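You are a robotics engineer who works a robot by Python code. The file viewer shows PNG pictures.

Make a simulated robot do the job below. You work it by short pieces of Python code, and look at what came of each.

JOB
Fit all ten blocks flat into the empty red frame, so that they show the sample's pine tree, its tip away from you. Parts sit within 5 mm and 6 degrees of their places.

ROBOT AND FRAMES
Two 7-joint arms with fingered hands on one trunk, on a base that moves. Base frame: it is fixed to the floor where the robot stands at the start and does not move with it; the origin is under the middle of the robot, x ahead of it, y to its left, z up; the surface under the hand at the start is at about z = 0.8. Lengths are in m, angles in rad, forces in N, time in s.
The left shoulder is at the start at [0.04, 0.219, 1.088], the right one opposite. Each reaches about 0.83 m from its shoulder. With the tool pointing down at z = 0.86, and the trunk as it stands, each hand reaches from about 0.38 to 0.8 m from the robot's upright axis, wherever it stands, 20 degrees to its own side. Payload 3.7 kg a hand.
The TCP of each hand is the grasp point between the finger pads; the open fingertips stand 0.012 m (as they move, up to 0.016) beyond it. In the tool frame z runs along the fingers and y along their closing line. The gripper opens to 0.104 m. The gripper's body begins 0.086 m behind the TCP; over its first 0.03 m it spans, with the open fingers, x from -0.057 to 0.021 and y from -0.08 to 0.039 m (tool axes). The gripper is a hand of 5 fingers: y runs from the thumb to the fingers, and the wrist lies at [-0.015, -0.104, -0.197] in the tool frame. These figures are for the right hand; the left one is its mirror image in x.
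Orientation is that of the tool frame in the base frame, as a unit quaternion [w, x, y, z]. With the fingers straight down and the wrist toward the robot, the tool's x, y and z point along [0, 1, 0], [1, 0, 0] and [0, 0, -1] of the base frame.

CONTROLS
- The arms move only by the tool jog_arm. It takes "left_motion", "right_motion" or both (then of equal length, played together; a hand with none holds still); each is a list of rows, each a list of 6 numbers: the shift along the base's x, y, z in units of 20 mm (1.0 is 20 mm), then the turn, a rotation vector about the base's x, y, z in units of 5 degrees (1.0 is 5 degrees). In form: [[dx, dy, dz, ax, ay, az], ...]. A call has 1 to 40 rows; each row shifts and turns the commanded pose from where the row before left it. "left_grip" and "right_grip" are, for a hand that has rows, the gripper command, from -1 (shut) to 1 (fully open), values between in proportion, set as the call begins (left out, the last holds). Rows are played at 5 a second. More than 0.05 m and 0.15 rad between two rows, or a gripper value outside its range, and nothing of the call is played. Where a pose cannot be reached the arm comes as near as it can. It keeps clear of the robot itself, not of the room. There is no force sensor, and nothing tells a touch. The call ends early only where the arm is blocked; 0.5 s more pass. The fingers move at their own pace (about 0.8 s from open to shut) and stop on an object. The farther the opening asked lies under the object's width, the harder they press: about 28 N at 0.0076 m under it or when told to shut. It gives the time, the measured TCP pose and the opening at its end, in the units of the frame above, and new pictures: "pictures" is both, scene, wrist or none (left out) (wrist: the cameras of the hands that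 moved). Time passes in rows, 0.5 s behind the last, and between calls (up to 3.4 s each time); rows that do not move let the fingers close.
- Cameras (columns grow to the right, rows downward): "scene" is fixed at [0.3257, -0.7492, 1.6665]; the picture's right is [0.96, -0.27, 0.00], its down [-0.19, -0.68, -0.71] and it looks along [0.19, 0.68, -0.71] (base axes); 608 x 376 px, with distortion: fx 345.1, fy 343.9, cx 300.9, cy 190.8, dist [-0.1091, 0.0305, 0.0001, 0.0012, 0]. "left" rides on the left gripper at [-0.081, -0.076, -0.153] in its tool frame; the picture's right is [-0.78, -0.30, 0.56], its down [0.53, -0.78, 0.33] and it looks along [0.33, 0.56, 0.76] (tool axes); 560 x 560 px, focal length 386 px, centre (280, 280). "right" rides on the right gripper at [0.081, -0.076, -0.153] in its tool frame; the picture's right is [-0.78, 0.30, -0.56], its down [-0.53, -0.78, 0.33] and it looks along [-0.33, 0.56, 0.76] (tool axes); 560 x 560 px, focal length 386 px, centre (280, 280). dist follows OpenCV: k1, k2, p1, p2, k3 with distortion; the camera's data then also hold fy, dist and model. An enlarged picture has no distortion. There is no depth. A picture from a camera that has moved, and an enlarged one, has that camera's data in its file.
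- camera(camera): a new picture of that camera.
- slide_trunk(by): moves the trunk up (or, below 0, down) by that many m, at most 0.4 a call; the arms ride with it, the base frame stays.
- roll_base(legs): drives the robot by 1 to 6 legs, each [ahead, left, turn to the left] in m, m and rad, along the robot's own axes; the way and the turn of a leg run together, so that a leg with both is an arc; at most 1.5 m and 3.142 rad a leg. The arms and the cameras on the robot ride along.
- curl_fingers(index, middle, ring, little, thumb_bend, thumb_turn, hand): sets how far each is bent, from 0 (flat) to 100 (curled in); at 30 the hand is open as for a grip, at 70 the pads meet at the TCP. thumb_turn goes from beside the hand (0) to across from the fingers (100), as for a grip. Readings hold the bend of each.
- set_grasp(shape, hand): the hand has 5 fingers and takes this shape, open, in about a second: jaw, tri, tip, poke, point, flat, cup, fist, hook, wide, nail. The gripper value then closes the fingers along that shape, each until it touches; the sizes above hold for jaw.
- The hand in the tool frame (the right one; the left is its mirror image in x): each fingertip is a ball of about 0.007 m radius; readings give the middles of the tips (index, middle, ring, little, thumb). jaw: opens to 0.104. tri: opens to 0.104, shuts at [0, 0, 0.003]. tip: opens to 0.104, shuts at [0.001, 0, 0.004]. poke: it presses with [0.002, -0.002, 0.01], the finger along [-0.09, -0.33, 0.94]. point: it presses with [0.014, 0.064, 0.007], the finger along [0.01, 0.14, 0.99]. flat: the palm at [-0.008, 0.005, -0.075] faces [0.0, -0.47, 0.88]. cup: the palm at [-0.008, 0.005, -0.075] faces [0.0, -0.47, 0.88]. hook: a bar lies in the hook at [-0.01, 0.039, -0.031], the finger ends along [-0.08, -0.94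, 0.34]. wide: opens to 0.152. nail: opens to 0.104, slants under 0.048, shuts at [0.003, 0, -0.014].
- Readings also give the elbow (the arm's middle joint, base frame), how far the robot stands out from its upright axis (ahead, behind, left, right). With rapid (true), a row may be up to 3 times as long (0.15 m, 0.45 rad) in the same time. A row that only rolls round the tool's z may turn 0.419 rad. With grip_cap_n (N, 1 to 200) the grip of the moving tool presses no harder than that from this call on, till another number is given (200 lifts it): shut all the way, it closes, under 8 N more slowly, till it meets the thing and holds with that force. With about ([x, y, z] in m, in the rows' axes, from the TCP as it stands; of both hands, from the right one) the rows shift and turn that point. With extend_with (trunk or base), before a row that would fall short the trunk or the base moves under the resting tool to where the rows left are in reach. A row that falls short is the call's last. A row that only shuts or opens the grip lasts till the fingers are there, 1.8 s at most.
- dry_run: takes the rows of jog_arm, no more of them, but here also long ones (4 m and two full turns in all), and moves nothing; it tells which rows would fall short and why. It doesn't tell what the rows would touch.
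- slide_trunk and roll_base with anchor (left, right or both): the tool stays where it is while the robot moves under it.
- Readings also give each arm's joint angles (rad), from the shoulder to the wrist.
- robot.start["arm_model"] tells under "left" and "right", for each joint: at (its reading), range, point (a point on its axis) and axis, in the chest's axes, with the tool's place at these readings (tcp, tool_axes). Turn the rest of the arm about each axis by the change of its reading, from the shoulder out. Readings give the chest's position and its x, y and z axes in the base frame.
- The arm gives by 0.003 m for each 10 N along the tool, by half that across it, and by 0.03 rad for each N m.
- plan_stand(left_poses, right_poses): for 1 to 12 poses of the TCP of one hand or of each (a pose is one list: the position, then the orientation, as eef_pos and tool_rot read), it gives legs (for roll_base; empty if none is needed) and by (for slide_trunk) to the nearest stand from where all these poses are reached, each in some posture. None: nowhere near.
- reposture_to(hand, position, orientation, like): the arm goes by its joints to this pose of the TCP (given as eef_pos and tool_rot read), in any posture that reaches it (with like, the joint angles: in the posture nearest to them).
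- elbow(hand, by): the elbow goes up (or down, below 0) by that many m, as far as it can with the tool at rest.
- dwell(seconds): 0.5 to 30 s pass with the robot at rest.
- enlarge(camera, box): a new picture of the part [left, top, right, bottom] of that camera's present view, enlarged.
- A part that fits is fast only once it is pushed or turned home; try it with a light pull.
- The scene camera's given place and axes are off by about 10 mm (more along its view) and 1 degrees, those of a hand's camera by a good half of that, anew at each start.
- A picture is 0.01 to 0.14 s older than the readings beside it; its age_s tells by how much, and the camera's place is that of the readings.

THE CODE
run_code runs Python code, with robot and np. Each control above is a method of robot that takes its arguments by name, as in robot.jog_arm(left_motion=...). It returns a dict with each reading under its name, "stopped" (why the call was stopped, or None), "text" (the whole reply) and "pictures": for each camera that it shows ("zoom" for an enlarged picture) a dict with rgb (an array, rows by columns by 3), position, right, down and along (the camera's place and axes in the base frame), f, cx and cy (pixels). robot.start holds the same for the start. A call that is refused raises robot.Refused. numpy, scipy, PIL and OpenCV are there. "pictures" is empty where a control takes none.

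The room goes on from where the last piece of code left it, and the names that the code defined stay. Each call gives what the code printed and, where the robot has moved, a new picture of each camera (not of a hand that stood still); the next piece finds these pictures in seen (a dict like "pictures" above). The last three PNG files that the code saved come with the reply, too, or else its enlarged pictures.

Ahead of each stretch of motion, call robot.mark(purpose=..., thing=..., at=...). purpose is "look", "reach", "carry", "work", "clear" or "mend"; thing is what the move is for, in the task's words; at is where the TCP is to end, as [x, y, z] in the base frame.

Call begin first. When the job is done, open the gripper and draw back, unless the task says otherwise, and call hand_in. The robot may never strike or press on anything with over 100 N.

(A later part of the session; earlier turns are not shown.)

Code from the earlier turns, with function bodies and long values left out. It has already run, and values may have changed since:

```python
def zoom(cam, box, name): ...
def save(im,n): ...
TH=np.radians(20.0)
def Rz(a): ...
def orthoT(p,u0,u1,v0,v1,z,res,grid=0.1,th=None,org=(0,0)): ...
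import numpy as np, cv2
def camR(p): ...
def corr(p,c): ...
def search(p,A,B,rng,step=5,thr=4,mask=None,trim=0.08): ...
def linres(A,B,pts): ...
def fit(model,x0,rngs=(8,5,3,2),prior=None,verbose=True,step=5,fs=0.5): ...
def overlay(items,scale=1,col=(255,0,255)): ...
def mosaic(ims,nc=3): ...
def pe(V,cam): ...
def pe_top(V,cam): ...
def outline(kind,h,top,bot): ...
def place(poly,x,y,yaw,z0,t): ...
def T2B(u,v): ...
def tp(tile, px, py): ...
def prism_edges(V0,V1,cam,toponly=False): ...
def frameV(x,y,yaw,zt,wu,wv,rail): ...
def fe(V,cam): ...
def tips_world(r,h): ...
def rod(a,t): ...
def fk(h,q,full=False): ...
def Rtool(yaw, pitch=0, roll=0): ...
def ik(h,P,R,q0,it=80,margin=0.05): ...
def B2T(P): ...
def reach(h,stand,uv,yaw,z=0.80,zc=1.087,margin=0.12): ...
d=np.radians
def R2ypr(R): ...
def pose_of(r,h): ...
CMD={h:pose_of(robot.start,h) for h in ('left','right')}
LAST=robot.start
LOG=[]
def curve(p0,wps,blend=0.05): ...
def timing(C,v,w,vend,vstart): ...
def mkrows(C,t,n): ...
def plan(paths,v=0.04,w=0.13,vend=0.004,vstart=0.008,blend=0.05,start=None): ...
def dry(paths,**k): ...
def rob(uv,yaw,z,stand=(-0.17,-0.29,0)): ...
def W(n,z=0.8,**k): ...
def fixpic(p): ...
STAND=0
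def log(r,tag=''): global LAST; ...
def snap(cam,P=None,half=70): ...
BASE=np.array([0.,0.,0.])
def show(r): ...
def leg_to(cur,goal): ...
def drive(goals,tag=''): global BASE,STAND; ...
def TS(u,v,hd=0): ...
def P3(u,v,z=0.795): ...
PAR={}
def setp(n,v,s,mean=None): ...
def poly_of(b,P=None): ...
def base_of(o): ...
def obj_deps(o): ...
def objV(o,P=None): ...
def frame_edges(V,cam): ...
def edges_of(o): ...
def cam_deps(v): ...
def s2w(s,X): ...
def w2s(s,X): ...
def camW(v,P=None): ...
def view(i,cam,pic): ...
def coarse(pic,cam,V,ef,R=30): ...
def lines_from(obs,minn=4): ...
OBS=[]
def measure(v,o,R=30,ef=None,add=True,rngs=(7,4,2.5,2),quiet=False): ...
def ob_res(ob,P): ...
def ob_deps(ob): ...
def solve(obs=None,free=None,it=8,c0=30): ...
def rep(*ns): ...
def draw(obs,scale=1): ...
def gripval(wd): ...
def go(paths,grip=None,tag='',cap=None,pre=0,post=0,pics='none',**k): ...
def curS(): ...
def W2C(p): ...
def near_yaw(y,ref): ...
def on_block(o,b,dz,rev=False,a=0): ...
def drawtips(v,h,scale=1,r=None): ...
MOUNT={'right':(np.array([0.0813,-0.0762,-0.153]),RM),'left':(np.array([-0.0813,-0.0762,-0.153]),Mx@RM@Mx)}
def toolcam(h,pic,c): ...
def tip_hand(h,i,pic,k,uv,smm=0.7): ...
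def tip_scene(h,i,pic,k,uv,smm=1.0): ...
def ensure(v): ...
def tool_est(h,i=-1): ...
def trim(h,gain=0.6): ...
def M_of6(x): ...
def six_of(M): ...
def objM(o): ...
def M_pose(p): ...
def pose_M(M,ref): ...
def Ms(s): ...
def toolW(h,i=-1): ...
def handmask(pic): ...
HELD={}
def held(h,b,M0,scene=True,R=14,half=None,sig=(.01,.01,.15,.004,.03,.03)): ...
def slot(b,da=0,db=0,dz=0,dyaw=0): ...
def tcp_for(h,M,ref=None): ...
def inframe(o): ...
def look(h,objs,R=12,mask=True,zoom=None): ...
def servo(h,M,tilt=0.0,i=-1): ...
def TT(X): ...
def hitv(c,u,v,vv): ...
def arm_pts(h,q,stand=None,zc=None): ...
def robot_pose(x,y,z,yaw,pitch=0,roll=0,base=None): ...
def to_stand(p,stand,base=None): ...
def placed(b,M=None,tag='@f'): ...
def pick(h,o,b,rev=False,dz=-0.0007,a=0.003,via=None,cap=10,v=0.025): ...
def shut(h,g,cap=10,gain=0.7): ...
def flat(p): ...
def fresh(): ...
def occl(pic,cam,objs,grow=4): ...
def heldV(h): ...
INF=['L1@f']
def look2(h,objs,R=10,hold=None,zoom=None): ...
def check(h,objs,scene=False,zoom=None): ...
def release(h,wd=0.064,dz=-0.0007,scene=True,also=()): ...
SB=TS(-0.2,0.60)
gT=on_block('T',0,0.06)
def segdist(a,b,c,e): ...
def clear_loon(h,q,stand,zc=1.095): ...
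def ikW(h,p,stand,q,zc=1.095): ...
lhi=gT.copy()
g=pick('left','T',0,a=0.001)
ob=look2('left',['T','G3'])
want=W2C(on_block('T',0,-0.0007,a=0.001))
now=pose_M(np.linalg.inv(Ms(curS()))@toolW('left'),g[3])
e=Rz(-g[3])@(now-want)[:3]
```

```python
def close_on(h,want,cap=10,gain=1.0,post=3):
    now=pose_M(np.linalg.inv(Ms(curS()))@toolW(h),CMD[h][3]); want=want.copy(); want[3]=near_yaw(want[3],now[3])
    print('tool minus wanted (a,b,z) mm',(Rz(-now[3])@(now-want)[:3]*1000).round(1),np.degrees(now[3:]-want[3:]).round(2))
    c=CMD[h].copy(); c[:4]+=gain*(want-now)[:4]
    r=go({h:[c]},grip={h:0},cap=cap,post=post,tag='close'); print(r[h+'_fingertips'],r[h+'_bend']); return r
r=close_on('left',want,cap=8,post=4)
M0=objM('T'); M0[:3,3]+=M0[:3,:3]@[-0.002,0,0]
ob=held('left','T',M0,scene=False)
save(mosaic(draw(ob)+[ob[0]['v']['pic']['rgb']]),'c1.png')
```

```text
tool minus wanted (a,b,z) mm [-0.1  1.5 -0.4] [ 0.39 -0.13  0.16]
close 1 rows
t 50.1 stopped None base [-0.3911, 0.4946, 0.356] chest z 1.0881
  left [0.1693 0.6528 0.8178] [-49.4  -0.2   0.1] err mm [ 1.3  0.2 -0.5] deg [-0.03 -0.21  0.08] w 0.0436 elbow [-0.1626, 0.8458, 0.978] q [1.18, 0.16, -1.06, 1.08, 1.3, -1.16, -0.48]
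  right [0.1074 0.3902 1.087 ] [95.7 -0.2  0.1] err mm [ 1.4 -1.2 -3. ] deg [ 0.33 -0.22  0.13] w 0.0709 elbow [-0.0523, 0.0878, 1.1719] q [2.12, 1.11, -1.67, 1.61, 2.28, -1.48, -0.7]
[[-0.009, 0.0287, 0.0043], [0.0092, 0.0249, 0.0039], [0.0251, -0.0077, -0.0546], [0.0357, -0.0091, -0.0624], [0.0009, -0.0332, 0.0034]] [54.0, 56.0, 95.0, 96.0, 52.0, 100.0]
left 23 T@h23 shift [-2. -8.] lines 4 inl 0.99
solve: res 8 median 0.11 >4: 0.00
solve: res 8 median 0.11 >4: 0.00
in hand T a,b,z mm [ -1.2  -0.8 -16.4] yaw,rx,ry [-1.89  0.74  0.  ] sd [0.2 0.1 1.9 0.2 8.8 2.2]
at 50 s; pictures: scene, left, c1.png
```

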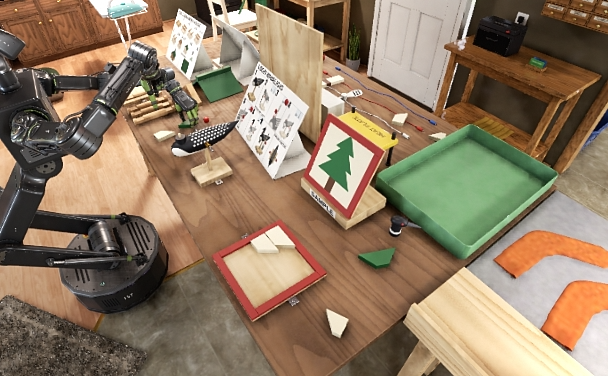

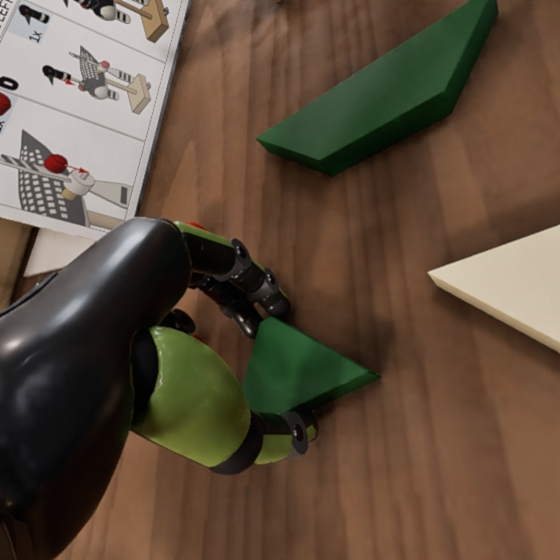

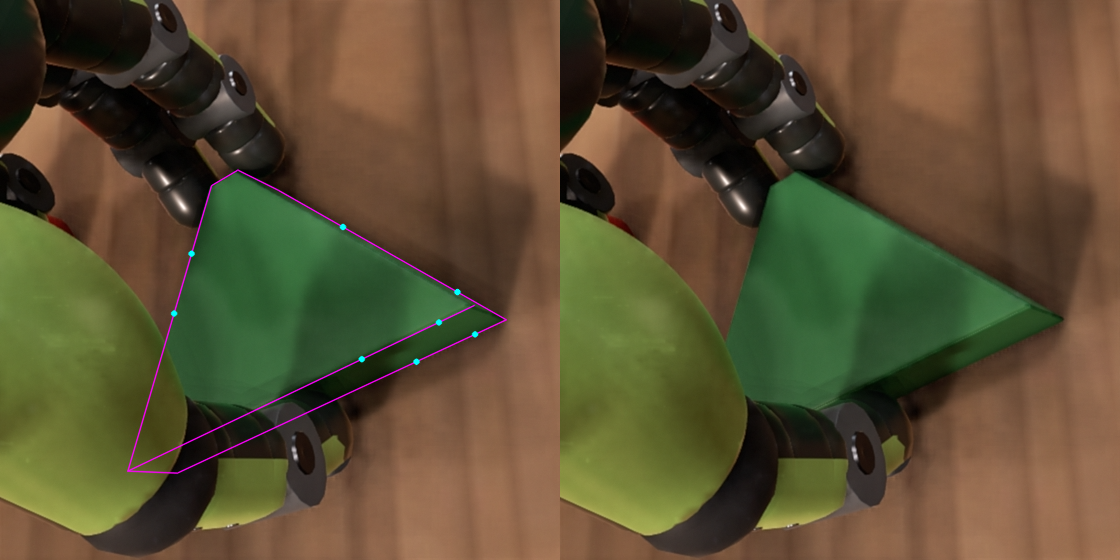

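```python
trim('right',0.8)
up=flat(CMD['left']); up[2]+=0.07; lside=robot_pose(0.51,0.23,0.95,-25)
gR2=W2C(on_block('R2',0.026,0.06,rev=True)); gR2[3]=near_yaw(gR2[3],CMD['right'][3])
rm=gR2.copy(); rm[:2]=0.3*CMD['right'][:2]+0.7*gR2[:2]; rm[2]=1.0
paths={'left':[up,lside],'right':[rm,gR2]}
rr=dry(paths)
if 'every row' in rr['text']:
    robot.mark(purpose='reach',thing='cream block for the right of the second row',at=[float(gR2[0]),float(gR2[1]),0.818])
    r=go(paths,tag='lift T, pre R2')
    print(clear_loon('right',r['right_joint angles'],BASE))
```

```text
trim right [ 1.4 -1.2 -3. ] [ 0.33 -0.22  0.13]
13 rows: every row is in reach
left fingertips at the last pose, as now bent (base frame): [[0.033, 0.877, 0.945], [0.032, 0.895, 0.945], [0.001, 0.914, 1.004], [0.0, 0.925, 1.011], [-0.027, 0.891, 0.946]]
right fingertips at the last pose, as now bent (base frame): [[0.019, 0.628, 0.875], [0.034, 0.636, 0.875], [0.072, 0.6, 0.934], [0.083, 0.604, 0.94], [0.068, 0.556, 0.877]]
lift T, pre R2 13 rows
t 53.9 stopped None base [-0.3911, 0.4946, 0.356] chest z 1.0853
  left [0.0074 0.8873 0.949 ] [-4.5  0.2 -0.3] err mm [ 0.6 -0.6 -1. ] deg [ 0.15  0.17 -0.32] w 0.0388 elbow [-0.3418, 1.0132, 1.0297] q [1.19, 0.97, -0.86, 1.89, 1.25, -1.4, 0.36]
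  right [0.0471 0.596  0.8806] [118.1  -0.    0. ] err mm [ 0.  -0.2  1.9] deg [-0.11 -0.    0.  ] w 0.0709 elbow [0.0338, 0.2262, 1.1161] q [1.71, 0.65, -1.78, 1.69, 2.15, -0.96, -0.87]
([np.float64(0.105), np.float64(0.093), np.float64(0.176), np.float64(0.217)], array([0.11, 0.21, 1.13]))
at 54 s; pictures: scene, right, left
```

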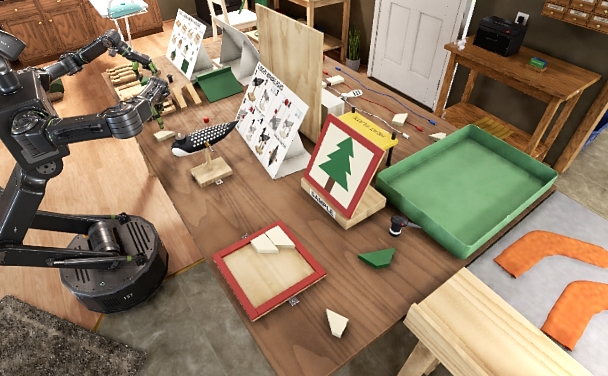

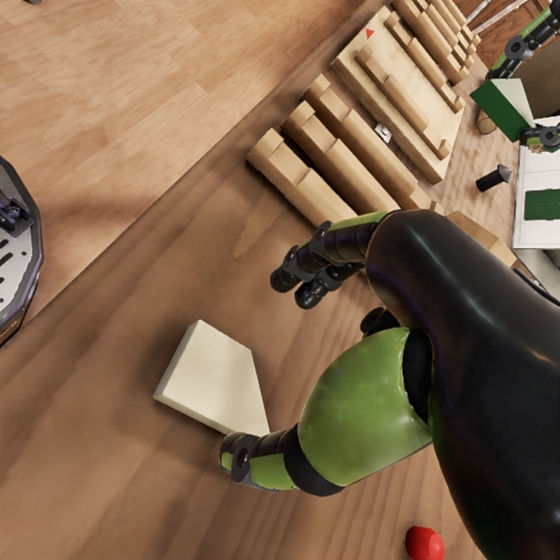

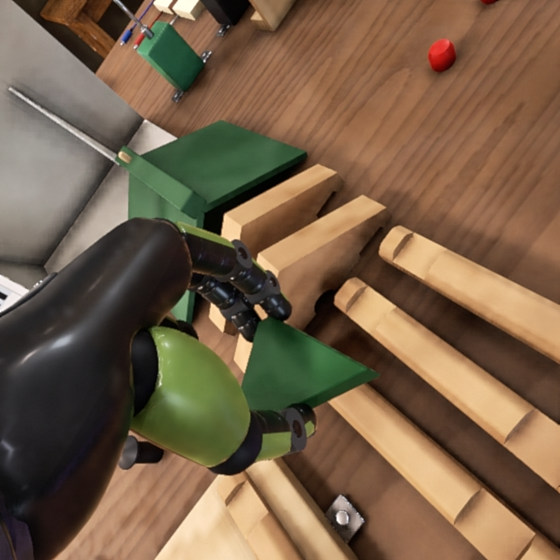

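```python
fresh()
ob=look2('right',['R2'],R=15); solve(it=5,c0=8)
held('left','T',toolW('left') @HELD['left'][1] if snap('left') else None,scene=False)
g=pick('right','R2',0.024,rev=True,a=0.002)
ob=look2('right',['R2']); solve(it=4,c0=5)
r=close_on('right',W2C(on_block('R2',0.024,-0.0012,rev=True,a=-0.002)))
ob+=held('right','R2',objM('R2'),scene=False)
save(mosaic(draw(ob)),'c1.png')
```

```text
right 25 R2 shift [1. 1.] lines 6 inl 0.99
solve: res 752 median 0.49 >4: 0.02
left 25 T@h25 shift [-3. -4.] lines 4 inl 1.00
solve: res 8 median 0.51 >4: 0.00
solve: res 8 median 0.51 >4: 0.00
in hand T a,b,z mm [ -1.2  -1.  -15.3] yaw,rx,ry [-0.98  0.21  1.99] sd [0.1 0.1 1.9 0.2 8.1 2.5]
trim right [ 0.1 -0.8  2.1] [-0.13  0.03  0.05]
down R2 5 rows
t 55.3 stopped None base [-0.3911, 0.4946, 0.356] chest z 1.0851
  left [0.0073 0.8877 0.9491] [-4.5  0.2 -0.3] err mm [ 0.5 -0.2 -0.9] deg [ 0.15  0.17 -0.32] w 0.0388 elbow [-0.3473, 1.0119, 1.0265] q [1.19, 0.97, -0.86, 1.89, 1.25, -1.4, 0.36]
  right [0.0437 0.596  0.8161] [ 1.181e+02 -1.000e-01  1.000e-01] err mm [-0.9 -1.1 -1.8] deg [-0.05 -0.08  0.14] w 0.0709 elbow [0.034, 0.2332, 1.0889] q [1.6, 0.63, -1.83, 1.66, 2.08, -0.86, -0.92]
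off grasp pose mm [-0.1 -1.1 -1.9]
right 26 R2 shift [1. 0.] lines 7 inl 0.99
solve: res 774 median 0.48 >4: 0.02
tool minus wanted (a,b,z) mm [-1.6  0.5 -0.5] [0.12 0.01 0.09]
close 1 rows
t 56.6 stopped None base [-0.3911, 0.4946, 0.356] chest z 1.0852
  left [0.0073 0.8877 0.9491] [-4.5  0.2 -0.3] err mm [ 0.5 -0.2 -0.9] deg [ 0.15  0.17 -0.32] w 0.0393 elbow [-0.3473, 1.0119, 1.0265] q [1.19, 0.97, -0.86, 1.89, 1.25, -1.4, 0.36]
  right [0.0439 0.598  0.8168] [ 1.181e+02 -1.000e-01  0.000e+00] err mm [-0.4 -0.7 -1.6] deg [ 0.08 -0.11  0.03] w 0.0458 elbow [0.0327, 0.2331, 1.0879] q [1.6, 0.62, -1.83, 1.66, 2.08, -0.86, -0.92]
[[0.0085, 0.0293, 0.0038], [-0.0078, 0.0293, 0.0039], [-0.0256, -0.0073, -0.0546], [-0.0367, -0.0097, -0.0612], [0.0007, -0.033, 0.0024]] [53.0, 53.0, 95.0, 96.0, 51.0, 100.0]
right 27 R2@h27 shift [ 3. -2.] lines 6 inl 0.91
solve: res 12 median 0.86 >4: 0.00
solve: res 12 median 0.87 >4: 0.00
in hand R2 a,b,z mm [ -1.4  23.4 -17.4] yaw,rx,ry [1.797e+02 3.000e-01 9.000e-02] sd [0.  0.3 2.  0.4 2.  6. ]
at 57 s; pictures: scene, right, c1.png
```

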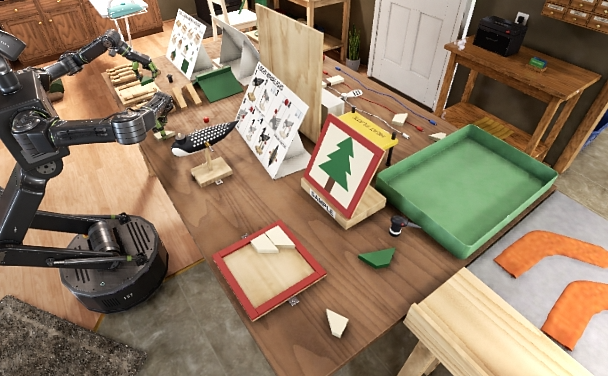

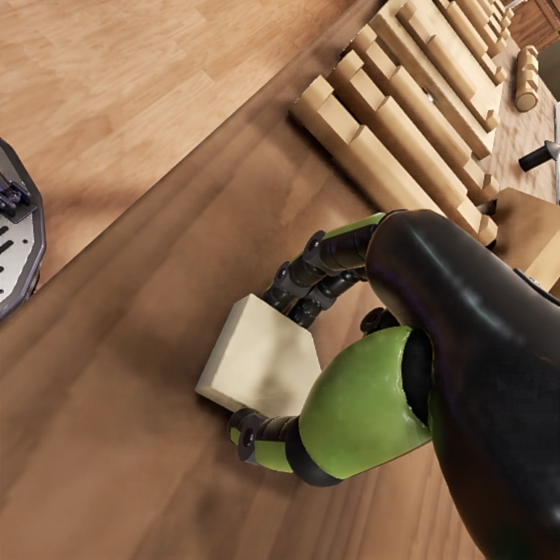

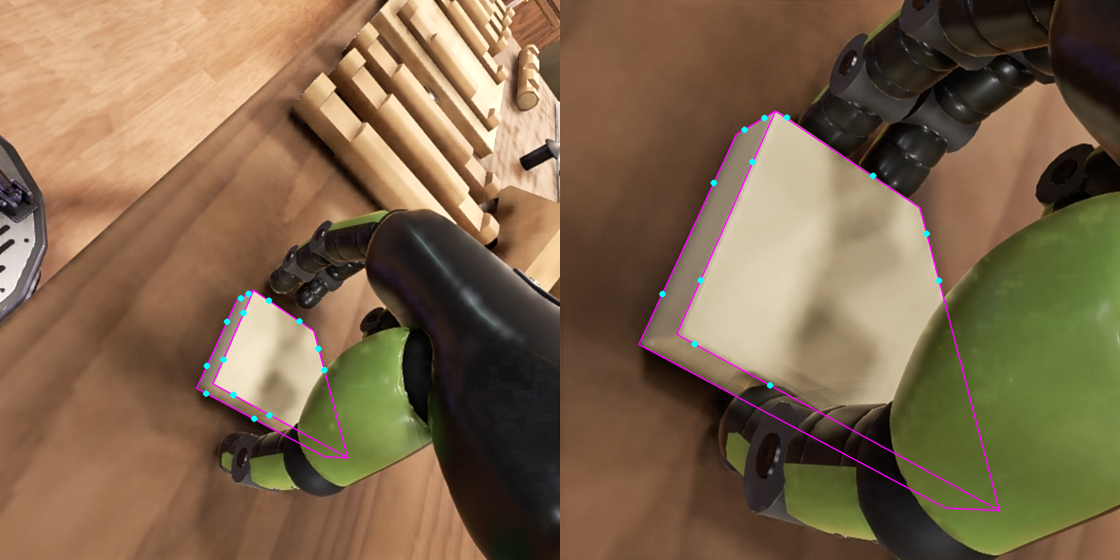

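```python
lcar=robot_pose(0.48,0.25,1.09,-5); rcar=robot_pose(0.43,-0.2,1.09,115)
upr=flat(CMD['right']); upr[2]+=0.08
def dq(paths):
    Cs={h:curve(CMD[h],wp,0.002) for h,wp in paths.items()}
    pl={h:mkrows(C,timing(C,0.04,0.13,0.04,0.04),40) for h,C in Cs.items()}
    r=robot.dry_run(**{h+'_motion':pl[h][0] for h in pl}); return r['text'].split('fingertips')[0].replace('\n',' ')[:300]
def Tp(u,v,z,yaw): return np.r_[T2B(u,v),z,TH+d(yaw),0,0]
for su,sv in [(-0.15,-0.27),(-0.13,-0.27),(-0.13,-0.31),(-0.11,-0.31)]:
    Sx=TS(su,sv); f=lambda *a: to_stand(Tp(*a),Sx)
    print(su,sv)
    print(' T ',dq({'left':[lcar,f(0.357,-0.294,0.88,0),f(0.357,-0.294,0.835,0)]}))
    print(' R2',dq({'right':[upr,rcar,f(0.308,-0.368,0.88,180),f(0.308,-0.368,0.826,180),f(0.308,-0.368,0.826,180)]}))
    print(' G2',dq({'right':[upr,f(0.564,-0.469,0.88,67),f(0.564,-0.469,0.817,67),f(0.564,-0.469,0.87,67),f(0.30,-0.294,0.87,180),f(0.308,-0.294,0.835,180),f(0.308,-0.294,0.835,180)]}))
```

```text
-0.15 -0.27
 T  every row is in reach left 
 R2 every row is in reach right 
 G2 right hand would fall short: row 12, 13, 14 (row 12: the arm is stretched; short by 0.008 m and 0.017 rad; another posture of the arm reaches the last pose; with extend_with the robot looks for a place from which the rows are in reach) right 
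-0.13 -0.27
 T  every row is in reach left 
 R2 every row is in reach right 
 G2 right hand would fall short: row 13, 14 (row 13: joint 4 at its end (1 is at the shoulder); short by 0.023 m and 0.035 rad; another posture of the arm reaches the last pose; with extend_with the robot looks for a place from which the rows are in reach) right 
-0.13 -0.31
 T  every row is in reach left 
 R2 every row is in reach right 
 G2 right hand would fall short: row 13, 15 (row 13: the arm is stretched; short by 0.023 m and 0.035 rad; another posture of the arm reaches the last pose; with extend_with the robot looks for a place from which the rows are in reach) right 
-0.11 -0.31
 T  every row is in reach left 
 R2 every row is in reach right 
 G2 every row is in reach right
at 57 s; pictures: scene
```

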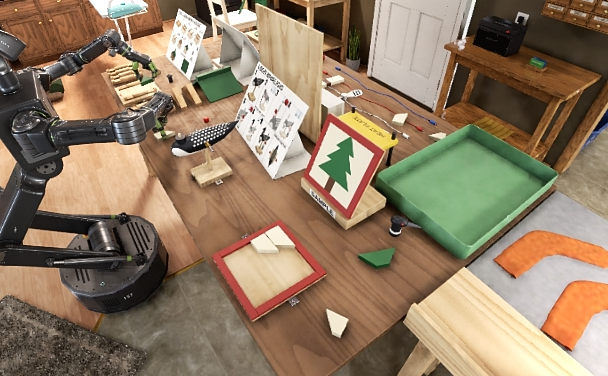

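```python
SA2=TS(-0.10,-0.32)
lcar=robot_pose(0.48,0.2,1.09,-5); rcar=robot_pose(0.43,-0.22,1.09,120)
robot.mark(purpose='carry',thing='green triangle for the tip',at=[*[float(x) for x in T2B(0.357,-0.294)],0.838])
mr=upr.copy(); mr[2]=1.0; mr[:2]=0.8*upr[:2]+0.2*rcar[:2]
r=go({'left':[lcar],'right':[mr,rcar]},tag='carry pose')
path=[BASE+(TS(-0.2,-0.15)-BASE)*t for t in np.linspace(0,1,16)]+[TS(-0.2,-0.15)+(SA2-TS(-0.2,-0.15))*t for t in np.linspace(0,1,6)]
for h in CMD: print(h,np.min([clear_loon(h,r[h+'_joint angles'],s,r['chest position'][2])[0] for s in path],0))
```

```text
carry pose 13 rows
t 60.4 stopped None base [-0.3911, 0.4946, 0.356] chest z 1.0875
  left [-0.0129  0.8516  1.0897] [15.5 -0.3 -0.1] err mm [-2.   2.2 -0.3] deg [ 0.13 -0.34 -0.12] w 0.0397 elbow [-0.2909, 0.9958, 1.1171] q [1.66, 0.83, -0.98, 1.89, 1.3, -1.79, 0.86]
  right [0.089  0.4366 1.0881] [140.6  -0.2  -0.2] err mm [ 0.4 -1.7 -1.9] deg [ 0.17 -0.2  -0.16] w 0.043 elbow [0.0008, 0.1711, 1.1797] q [1.98, 0.81, -1.55, 1.35, 2.45, -1.82, -1.3]
left [0.071 0.076 0.015 0.184]
right [0.176 0.158 0.011 0.182]
at 60 s; pictures: scene, right, left
```

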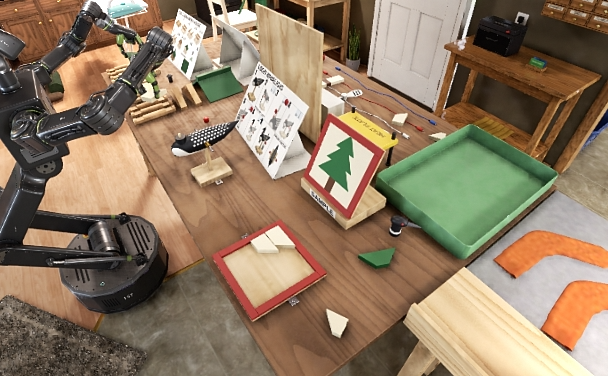

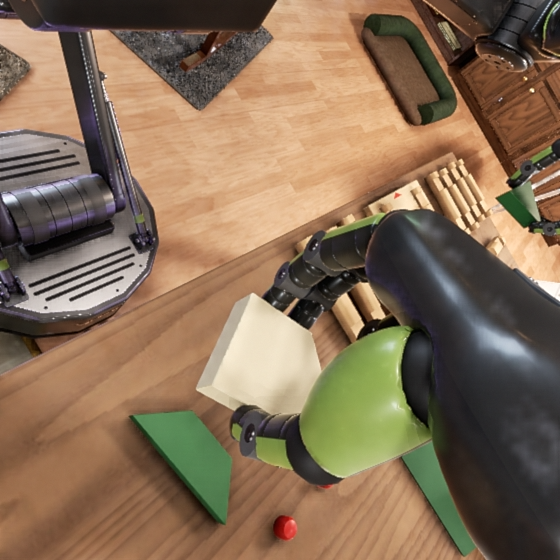

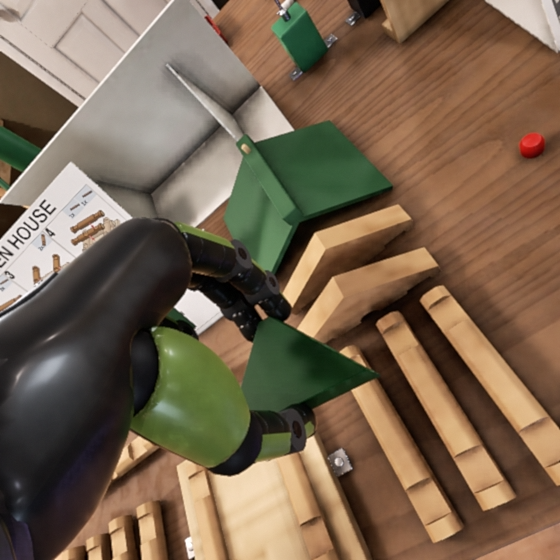

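```python
SURVEY=[camW(view(-1,'right',snap('right'))),camW(view(-1,'left',snap('left')))]
r=drive([TS(-0.195,-0.15),SA2],'stand A2')
setp('s%d'%STAND,[0,0,0],[.03,.03,.03])
g=flat(tcp_for('left',slot('T',-0.001,-0.006,0.034),ref=0.35)); ab=g.copy(); ab[2]+=0.06
rr=dry({'left':[ab,g]})
if 'every row' in rr['text']: r=go({'left':[ab,g]},tag='over T')
```

```text
goal [ 0.0155 -0.3349  0.3491]
t 64.2 stopped stopped in leg 1: the robot was blocked; the commanded pose is now the measured one base [-0.1933, 0.2258, 0.362] chest z 1.0889
  left [0.1643 0.5915 1.0924] [16.4  1.1 -0. ] err mm [-20.5   8.7   2.4] deg [ 0.61  1.15 -0.  ] w 0.0397 elbow [-0.1039, 0.7245, 1.1296] q [1.69, 0.81, -0.98, 1.96, 1.3, -1.84, 0.92]
  right [0.2668 0.1735 1.0936] [ 1.409e+02 -4.000e-01 -1.000e-01] err mm [-19.9   1.2   3.6] deg [ 0.19 -0.41 -0.06] w 0.0426 elbow [0.1838, -0.1202, 1.1749] q [1.98, 0.9, -1.54, 1.44, 2.46, -1.82, -1.3]
25 rows: left hand would fall short: row 11, 12, 13, 14, 15, 16, 17, 18, 19, 20, 21, 22, 23, 24, 25 (row 11: the arm would meet the other arm; short by 0.023 m and 0.0 rad; no clear posture reaches the last pose from here; it does with the base 0.0 m ahead and -0.45 to the left; with extend_with the robot looks for a place from which the rows are in reach)
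left fingertips at the last pose, as now bent (base frame): [[0.464, -0.167, 0.852], [0.455, -0.152, 0.853], [0.424, -0.147, 0.922], [0.418, -0.136, 0.928], [0.408, -0.178, 0.853]]
at 64 s; pictures: scene, right, left
```

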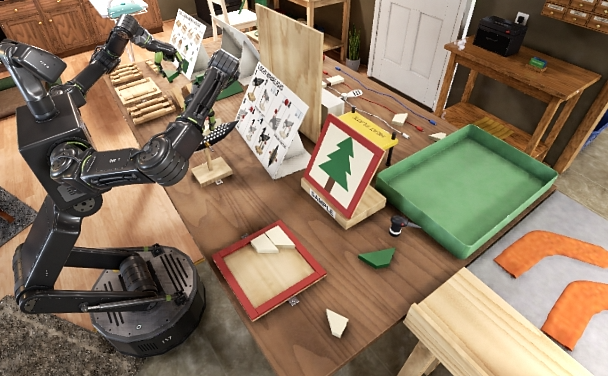

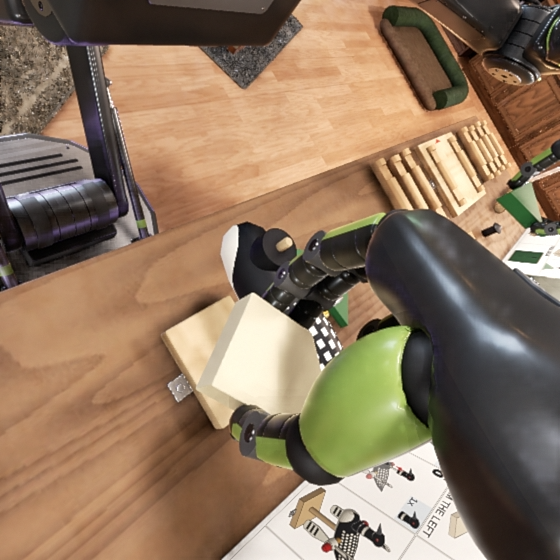

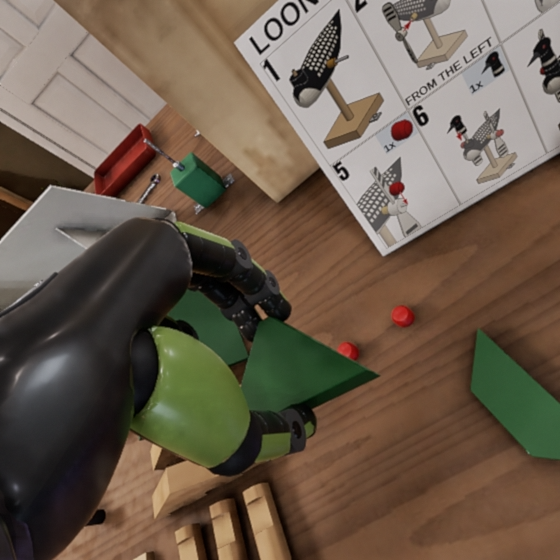

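```python
print(LOG[-1]['r']['text']); print(B2T(BASE))
fresh()
a=zoom('scene',[0,230,230,376],'c1.png')
b=zoom('right',[0,0,320,320],'c2.png')
Sc=camW(view(-1,'scene',snap('scene'))); Rc=camW(view(-1,'right',snap('right')))
save(np.hstack([orthoT(Sc,-1.3,0.4,-0.5,1.6,0,0.0025,0.2),orthoT(Rc,-1.3,0.4,-0.5,1.6,0,0.0025,0.2)]),'c3.png')
```

```text
t: 64.2
left_eef_pos: [0.1643, 0.5915, 1.0924]
left_tool_rot: [0.006, 0.599, 0.8, 0.008]
left_grip_width: 0.0397
left_shape: tri
left_bend: [56.0, 58.0, 100.0, 100.0, 55.0, 100.0]
left_fingertips: [[-0.0094, 0.0258, 0.0038], [0.0087, 0.0222, 0.0038], [0.0255, -0.0049, -0.0653], [0.0374, -0.006, -0.0712], [-0.0002, -0.0312, 0.0028]]
left_joint angles: [1.689, 0.808, -0.976, 1.96, 1.297, -1.838, 0.925]
left_elbow: [-0.1039, 0.7245, 1.1296]
right_eef_pos: [0.2668, 0.1735, 1.0936]
right_tool_rot: [0.002, -0.43, 0.903, -0.003]
right_grip_width: 0.0426
right_shape: tri
right_bend: [53.0, 54.0, 100.0, 100.0, 53.0, 100.0]
right_fingertips: [[0.009, 0.0279, 0.0035], [-0.0086, 0.0281, 0.0041], [-0.0246, -0.0047, -0.0655], [-0.0369, -0.0054, -0.0711], [0.0006, -0.0305, 0.0023]]
right_joint angles: [1.981, 0.895, -1.536, 1.436, 2.464, -1.82, -1.299]
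right_elbow: [0.1838, -0.1202, 1.1749]
trunk travel left (down, up): [-0.325, 0.146]
robot x, y, heading: [-0.1933, 0.2258, 0.362]
stands out: [0.542, 0.382, 0.54, 0.492]
chest position: [-0.198, 0.2489, 1.0889]
chest axes: [[0.9352, 0.354, -0.0084], [-0.3541, 0.9349, -0.0234], [-0.0004, 0.0249, 0.9997]]
stopped in leg 1: the robot was blocked; the commanded pose is now the measured one
[-0.10441444  0.27829509  0.        ]
at 64 s; pictures: c1.png, c2.png, c3.png
```

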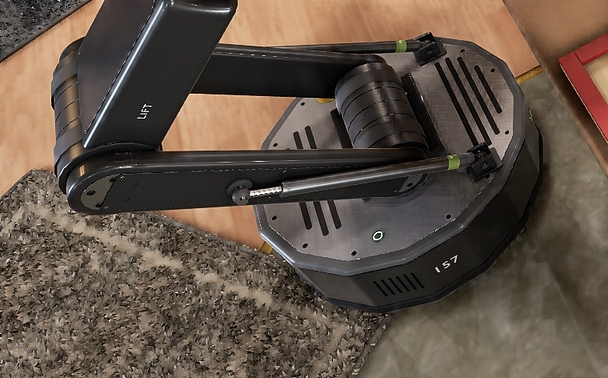

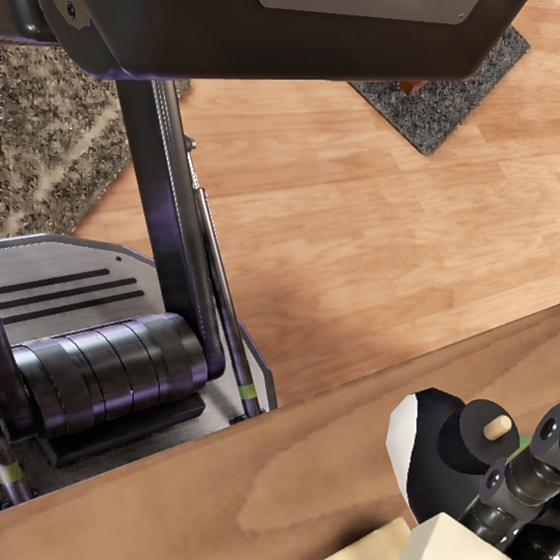

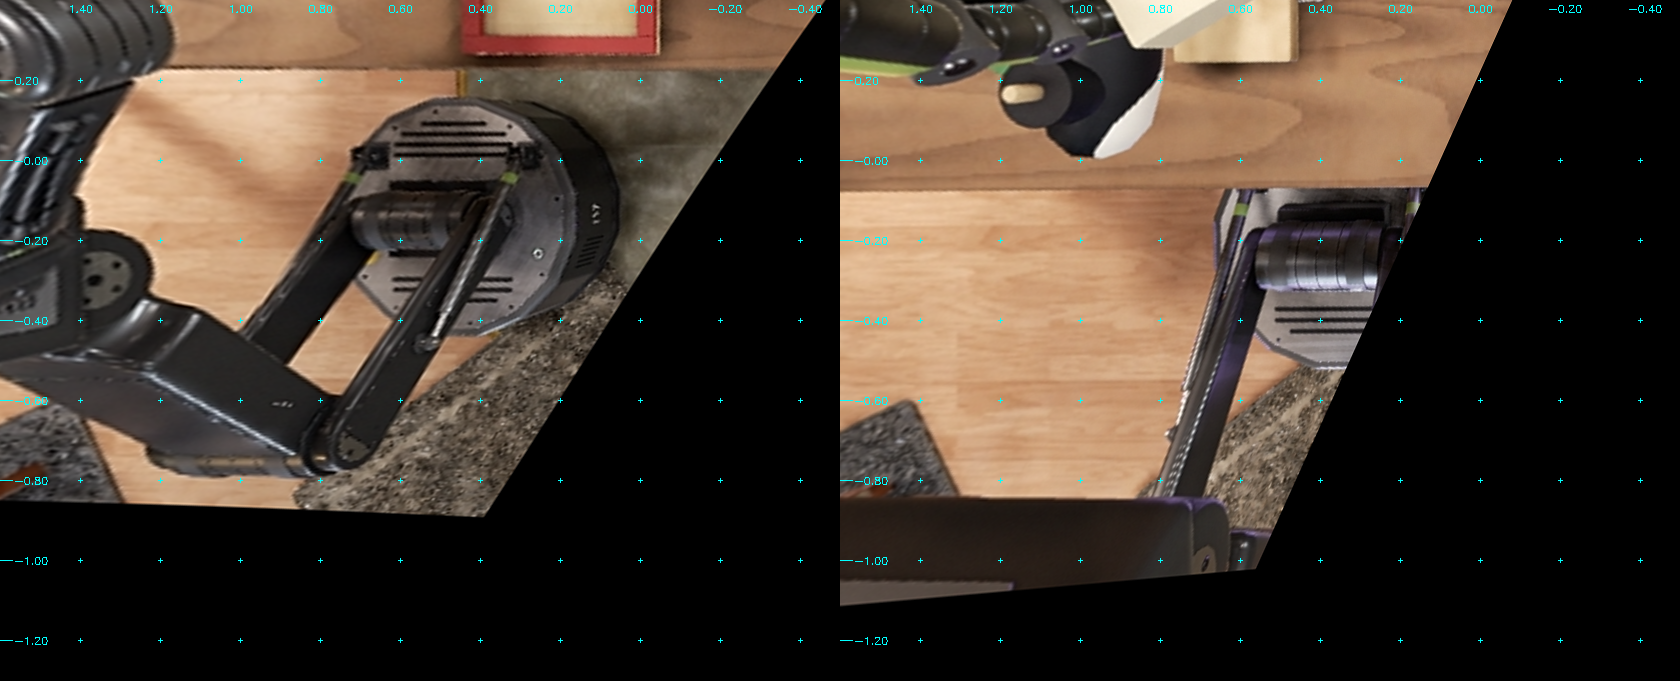

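```python
def camtool(h,p):
    U,_,Vt=np.linalg.svd(camR(p)); R=U@Vt@MOUNT[h][1].T; return np.r_[p['position']-R@MOUNT[h][0],np.degrees(R2ypr(R))]
for h in CMD: print(h,camtool(h,snap(h)).round(3))
ob=look2('left',['G3'],R=30,hold='left'); 
before=corr(fixpic(robot.start['pictures']['scene']),PAR['cscene'])
eB=[e for e in LOG if e['tag']=='stand B'][0]['pics']['scene'][0]
save(np.hstack([orthoT(c,-1.0,0.3,-0.3,1.1,0,0.0025,0.1) for c in (before,corr(eB,PAR['cscene']),Sc)]),'c1.png')
solve(it=5); rep('s%d'%STAND,'nleft%d'%(len(LOG)-1))
eM=[e for e in LOG if e['tag']=='fresh' and e['stand']==2][0]; i=LOG.index(eM) if False else [k for k,e in enumerate(LOG) if e is eM][0]
cM=camW(view(i,'right',eM['pics']['right'][0]))
save(orthoT(cM,-2.5,0.3,-1.5,2.0,0,0.004,0.2),'c2.png')
for e in LOG:
    if e['tag'].startswith('stand') or e['tag'] in('down L2','close'): print(e['tag'],e['r']['chest axes'][2],e['r']['chest position'],e['r']['robot x, y, heading'],e['r']['trunk travel left (down, up)'])
```

```text
left [ 0.163  0.59   1.092 16.23   1.176  0.035]
right [ 2.680e-01  1.730e-01  1.094e+00  1.409e+02 -4.490e-01 -2.600e-02]
left 30 G3 shift [-8.  1.] lines 4 inl 1.00
solve: res 794 median 0.52 >4: 0.02
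s4 [ -7.4  -4.4 -13. ] +- [2.6 1.5 4.8]
nleft30 [0.1 0.  0.1 0.  0.1 0. ] +- [0.6 0.6 0.6 1.8 1.8 1.8]
standA [0.0005, -0.0006, 1.0] [-0.06, -0.3361, 1.0879] [-0.0597, -0.3357, 0.347] [-0.325, 0.146]
stand M [0.031, -0.0022, 0.9995] [-0.0896, -0.0455, 1.0932] [-0.1234, -0.044, 0.349] [-0.328, 0.144]
down L2 [0.0314, -0.003, 0.9995] [-0.0888, -0.0469, 1.0933] [-0.1238, -0.0442, 0.346] [-0.328, 0.144]
close [0.0315, -0.0031, 0.9995] [-0.0887, -0.047, 1.0933] [-0.1237, -0.0443, 0.346] [-0.328, 0.144]
stand B [0.0009, 0.0011, 1.0] [-0.3882, 0.4926, 1.0876] [-0.3911, 0.4946, 0.356] [-0.325, 0.147]
close [0.0026, -0.0007, 1.0] [-0.3878, 0.4909, 1.0881] [-0.3911, 0.4946, 0.356] [-0.325, 0.147]
close [0.0017, 0.0014, 1.0] [-0.3888, 0.4929, 1.0852] [-0.3911, 0.4946, 0.356] [-0.325, 0.147]
stand A2 [-0.0004, 0.0249, 0.9997] [-0.198, 0.2489, 1.0889] [-0.1933, 0.2258, 0.362] [-0.325, 0.146]
at 64 s; pictures: c1.png, c2.png
```

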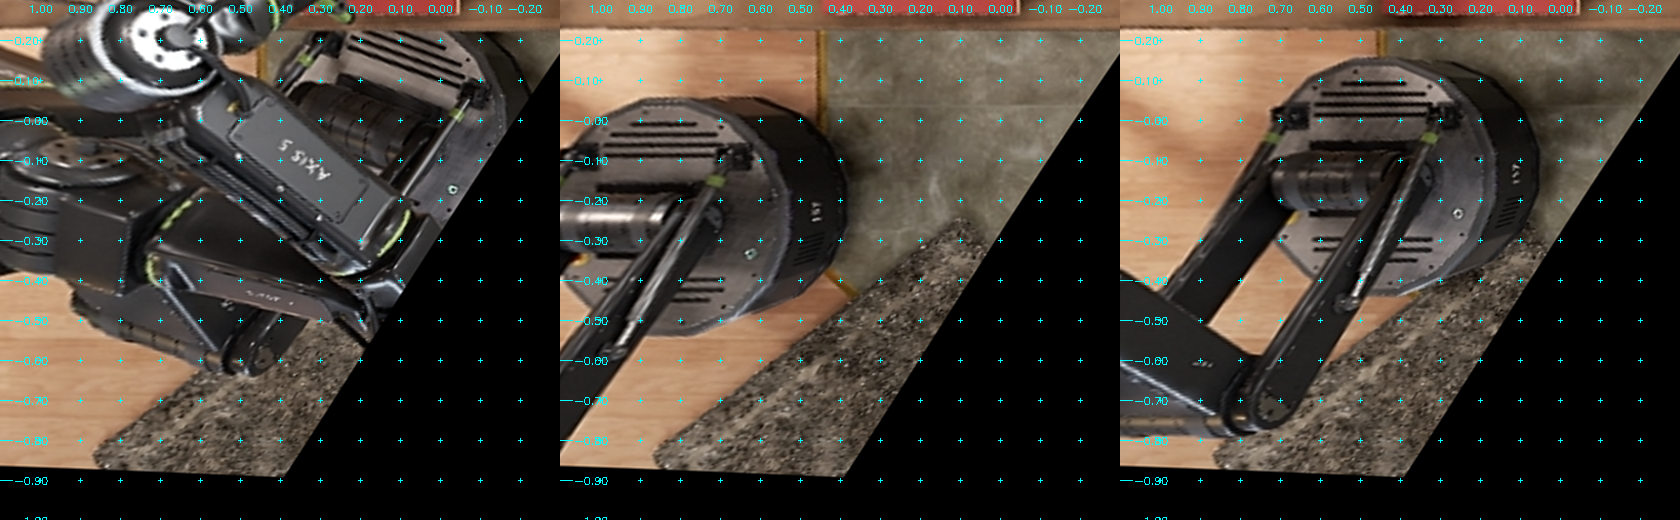

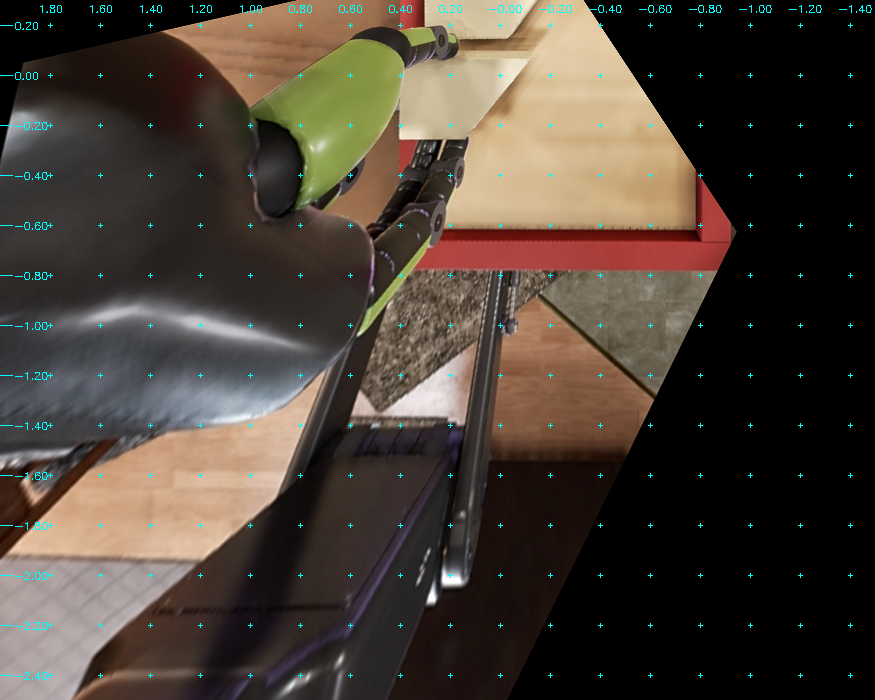

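```python
r=LAST
for h in CMD:
    CMD[h]=tool_est(h)
way=[BASE,TS(-0.02,0.22),TS(-0.02,-0.12),SA2]
path=[a+(b-a)*t for a,b in zip(way[:-1],way[1:]) for t in np.linspace(0,1,12)]
for h in CMD:
    print(h,np.min([clear_loon(h,r[h+'_joint angles'],s,1.088)[0] for s in path],0))
    print({k:v.round(3).tolist() for k,v in arm_pts(h,r[h+'_joint angles'],TS(-0.02,0.0),1.088).items()})
```

```text
left [0.045 0.05  0.042 0.202]
{'elbow': [0.248, 0.437, 1.127], 'wrist': [0.331, 0.211, 1.294], 'w7': [0.365, 0.209, 1.251], 'tcp': [0.44, 0.192, 1.099], 'cam': [0.353, 0.113, 1.248]}
right [0.223 0.285 0.088 0.282]
{'elbow': [0.215, -0.454, 1.175], 'wrist': [0.451, -0.321, 1.288], 'w7': [0.435, -0.291, 1.244], 'tcp': [0.388, -0.235, 1.091], 'cam': [0.354, -0.344, 1.242]}
at 64 s; pictures: none, as the robot has not moved
```

```python
robot.mark(purpose='mend',thing='way round the mat, with the green triangle',at=[*[float(x) for x in T2B(0.36,-0.13)],1.09])
r=drive(way[1:],'stand A2'); print(r['chest axes'][2],B2T(BASE))
```

```text
goal [ 0.0155 -0.3349  0.3491]
t 69.1 stopped None base [-0.0034, -0.3493, 0.34] chest z 1.0877
  left [0.3853 0.0052 1.0866] [14.5  0.5  0.8] err mm [24.  -2.5 -5.5] deg [-0.49 -0.65  0.82] w 0.0397 elbow [0.1028, 0.1586, 1.1178] q [1.66, 0.83, -0.98, 1.9, 1.28, -1.79, 0.85]
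  right [ 0.478  -0.4144  1.0854] [139.2   0.2   0.2] err mm [21.8 -2.6 -8.6] deg [-0.47  0.63  0.2 ] w 0.0434 elbow [0.383, -0.6741, 1.177] q [1.96, 0.82, -1.55, 1.36, 2.45, -1.82, -1.3]
[0.0019, 0.0004, 1.0] [-0.12266259 -0.32707176  0.        ]
at 69 s; pictures: scene, right, left
```

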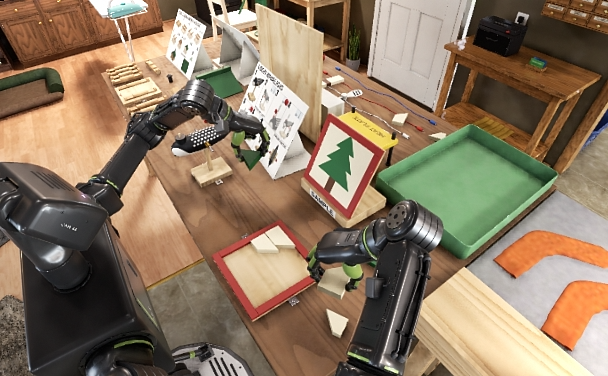

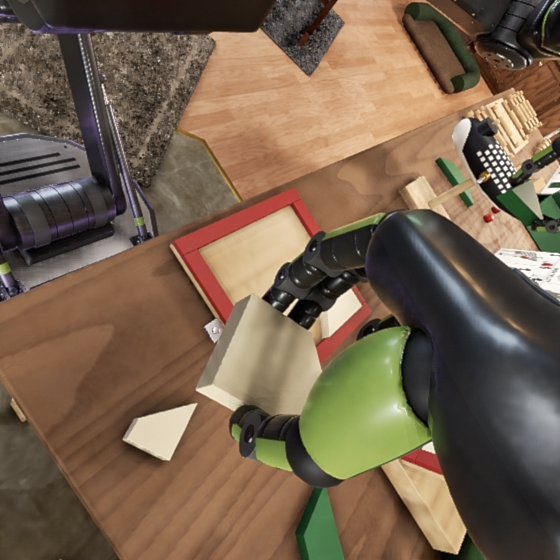

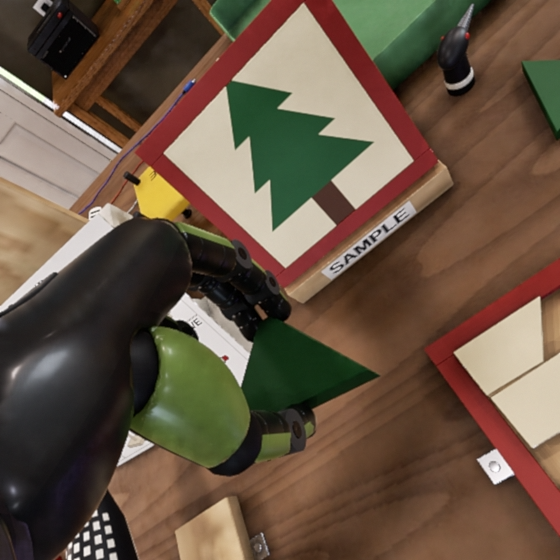

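```python
fresh()
for h in CMD: snap(h); CMD[h]=tool_est(h)
LOG[-1]['cmd']={h:CMD[h].copy() for h in CMD}
ob=look2('right',['F','R3'],R=30,hold='right')+look2('left',['F','L1@f','L2@f'],R=30,hold='left')
solve(it=7); rep('s%d'%STAND); print(B2T(s2w(curS(),np.r_[BASE[:2],0])),np.degrees(BASE[2]+curS()[2]-TH))
held('left','T',toolW('left')@HELD['left'][1],scene=False)
save(mosaic(draw(ob)),'c1.png')
g=flat(tcp_for('left',slot('T',-0.0005,-0.006,0.03),ref=0.35)); ab=g.copy(); ab[2]+=0.06
rr=dry({'left':[ab,g]})
if 'every row' in rr['text'] and np.abs(curS()).max()<0.04:
    robot.mark(purpose='carry',thing='green triangle for the tip',at=[float(g[0]),float(g[1]),0.838])
    r=go({'left':[ab,g]},tag='over T'); print(clear_loon('left',r['left_joint angles'],BASE))
```

```text
right 32 F shift [ 2. -3.] lines 9 inl 1.00
right 32 R3 shift [ 5. -6.] lines 5 inl 1.00
left 32 F shift [-15. -15.] lines 3 inl 0.90
left 32 L1@f shift [-2.  4.] lines 4 inl 1.00
left 32 L2@f shift [-2.  4.] lines 3 inl 1.00
solve: res 842 median 0.50 >4: 0.02
s5 [ -3.   -7.4 -15.9] +- [0.9 1.  1.6]
[-0.13318533 -0.33099498  0.        ] -1.431013138429121
left 32 T@h32 shift [-1.  2.] lines 4 inl 1.00
solve: res 8 median 0.42 >4: 0.00
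solve: res 8 median 0.42 >4: 0.00
in hand T a,b,z mm [ -1.3  -0.6 -15.5] yaw,rx,ry [-1.35 -0.38  1.98] sd [0.1 0.1 1.7 0.2 7.7 2.4]
12 rows: every row is in reach
left fingertips at the last pose, as now bent (base frame): [[0.471, -0.142, 0.852], [0.462, -0.126, 0.852], [0.43, -0.122, 0.921], [0.424, -0.111, 0.927], [0.415, -0.155, 0.853]]
over T 12 rows
t 72.4 stopped None base [-0.0034, -0.3493, 0.34] chest z 1.0874
  left [ 0.4435 -0.1444  0.8562] [22.3  0.   0.2] err mm [-0.9 -0.4  1. ] deg [0.23 0.03 0.16] w 0.0392 elbow [0.1931, 0.0802, 1.0139] q [1.3, 0.45, -1.38, 1.94, 0.72, -1.66, 1.42]
  right [ 0.4782 -0.4148  1.0851] [1.392e+02 1.000e-01 3.000e-01] err mm [-0.  -1.4 -0.4] deg [ 0.01 -0.16  0.12] w 0.0431 elbow [0.3827, -0.6768, 1.1772] q [1.96, 0.82, -1.55, 1.36, 2.45, -1.82, -1.3]
([np.float64(0.099), np.float64(0.104), np.float64(0.33), np.float64(0.442)], array([0.2 , 0.01, 1.02]))
at 72 s; pictures: scene, left, c1.png
```

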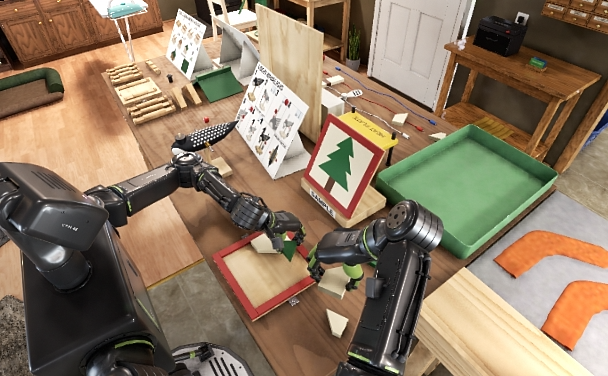

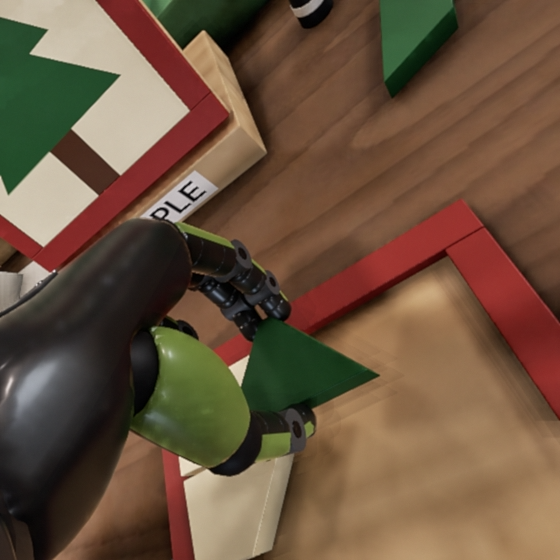

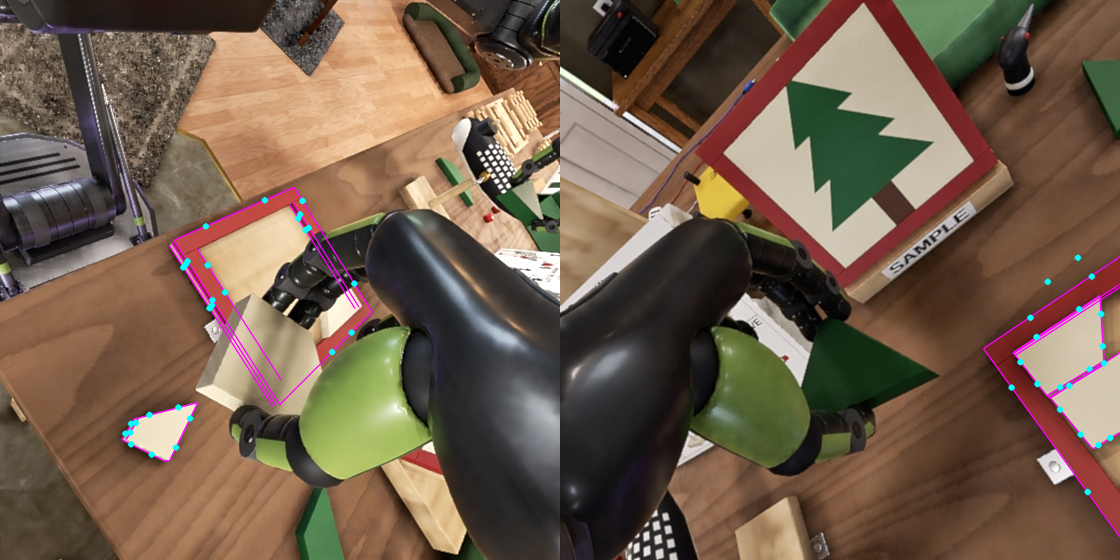

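```python
OBS[:]=[o for o in OBS if not ('v' in o and o['v']['i']==32 and o['v']['cam']=='left' and o['o']=='F')]
fresh()
ob=check('left',['F','G2'],scene=True)
for k in INF: inframe(k)
def gaps(o,others,zmax=None):
    """signed distance from block o to the other blocks and to the rails (plan view), mm"""
    F=PAR['oF']; loc=lambda V:((V-[F[0],F[1],0])@Rz(F[2]))[:,:2]
    V=objV(o); A=loc(V[:len(V)//2]); out={}
    for k in others:
        if k==o: continue
        U=objV(k); B=loc(U[:len(U)//2]); best=-1
        for P_,Q_ in ((A,B),(B,A)):
            for i in range(len(P_)):
                t=P_[(i+1)%len(P_)]-P_[i]; n=np.array([t[1],-t[0]])/np.linalg.norm(t); best=max(best,((Q_-P_[i])@n).min())
        if best<0.02: out[k]=round(best*1000,1)
    wu,wv=PAR['fd'][:2]/2
    for n,val in dict(far=wu-A[:,0].max(),near=A[:,0].min()+wu,left=wv-A[:,1].max(),right=A[:,1].min()+wv).items():
        if val<0.02: out[n]=round(val*1000,1)
    print('gaps',o,{k:float(v) for k,v in out.items()})
gaps(HELD['left'][2],INF); gaps('L2@f',INF); gaps('L1@f',INF)
setp('oT@x',six_of(slot('T',0.0008,-0.0005))[:3],1); gaps('T@x',INF)
```

```text
left 34 F shift [4. 0.] lines 5 inl 0.99
left 34 G2 shift [ 4. -1.] lines 2 inl 1.00
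solve: res 858 median 0.49 >4: 0.02
left 34 T@h34 shift [-1.  0.] lines 4 inl 0.96
solve: res 8 median 0.25 >4: 0.00
scene 34 T@h34 shift [ 0. -1.] lines 4 inl 0.93
solve: res 16 median 0.71 >4: 0.00
in hand T a,b,z mm [ -1.   -0.5 -15.4] yaw,rx,ry [-1.44 -1.23  0.75] sd [0.1 0.1 1.5 0.2 3.3 2.3]
T@h34 off centred place: da -0.1 db -5.9 dz 30.5 mm, yaw 0.17, tilt -0.94 0.63
tool err [-0.4 -1.3  0.5  3.5  1.   2.8]
L1@f off centred place: da 1.0 db 0.5 dz 0.0 mm, yaw 0.29, tilt 0.00 0.00
L2@f off centred place: da -1.4 db -1.7 dz 0.0 mm, yaw 2.08, tilt 0.00 0.00
gaps T@h34 {'L1@f': 5.9, 'L2@f': -0.6, 'far': 2.2}
gaps L2@f {'L1@f': 1.6, 'left': 2.8}
gaps L1@f {'L2@f': 1.6, 'far': 0.8, 'left': 1.2}
gaps T@x {'L1@f': 0.9, 'L2@f': 0.4, 'far': 1.3}
at 72 s; pictures: none, as the robot has not moved
```

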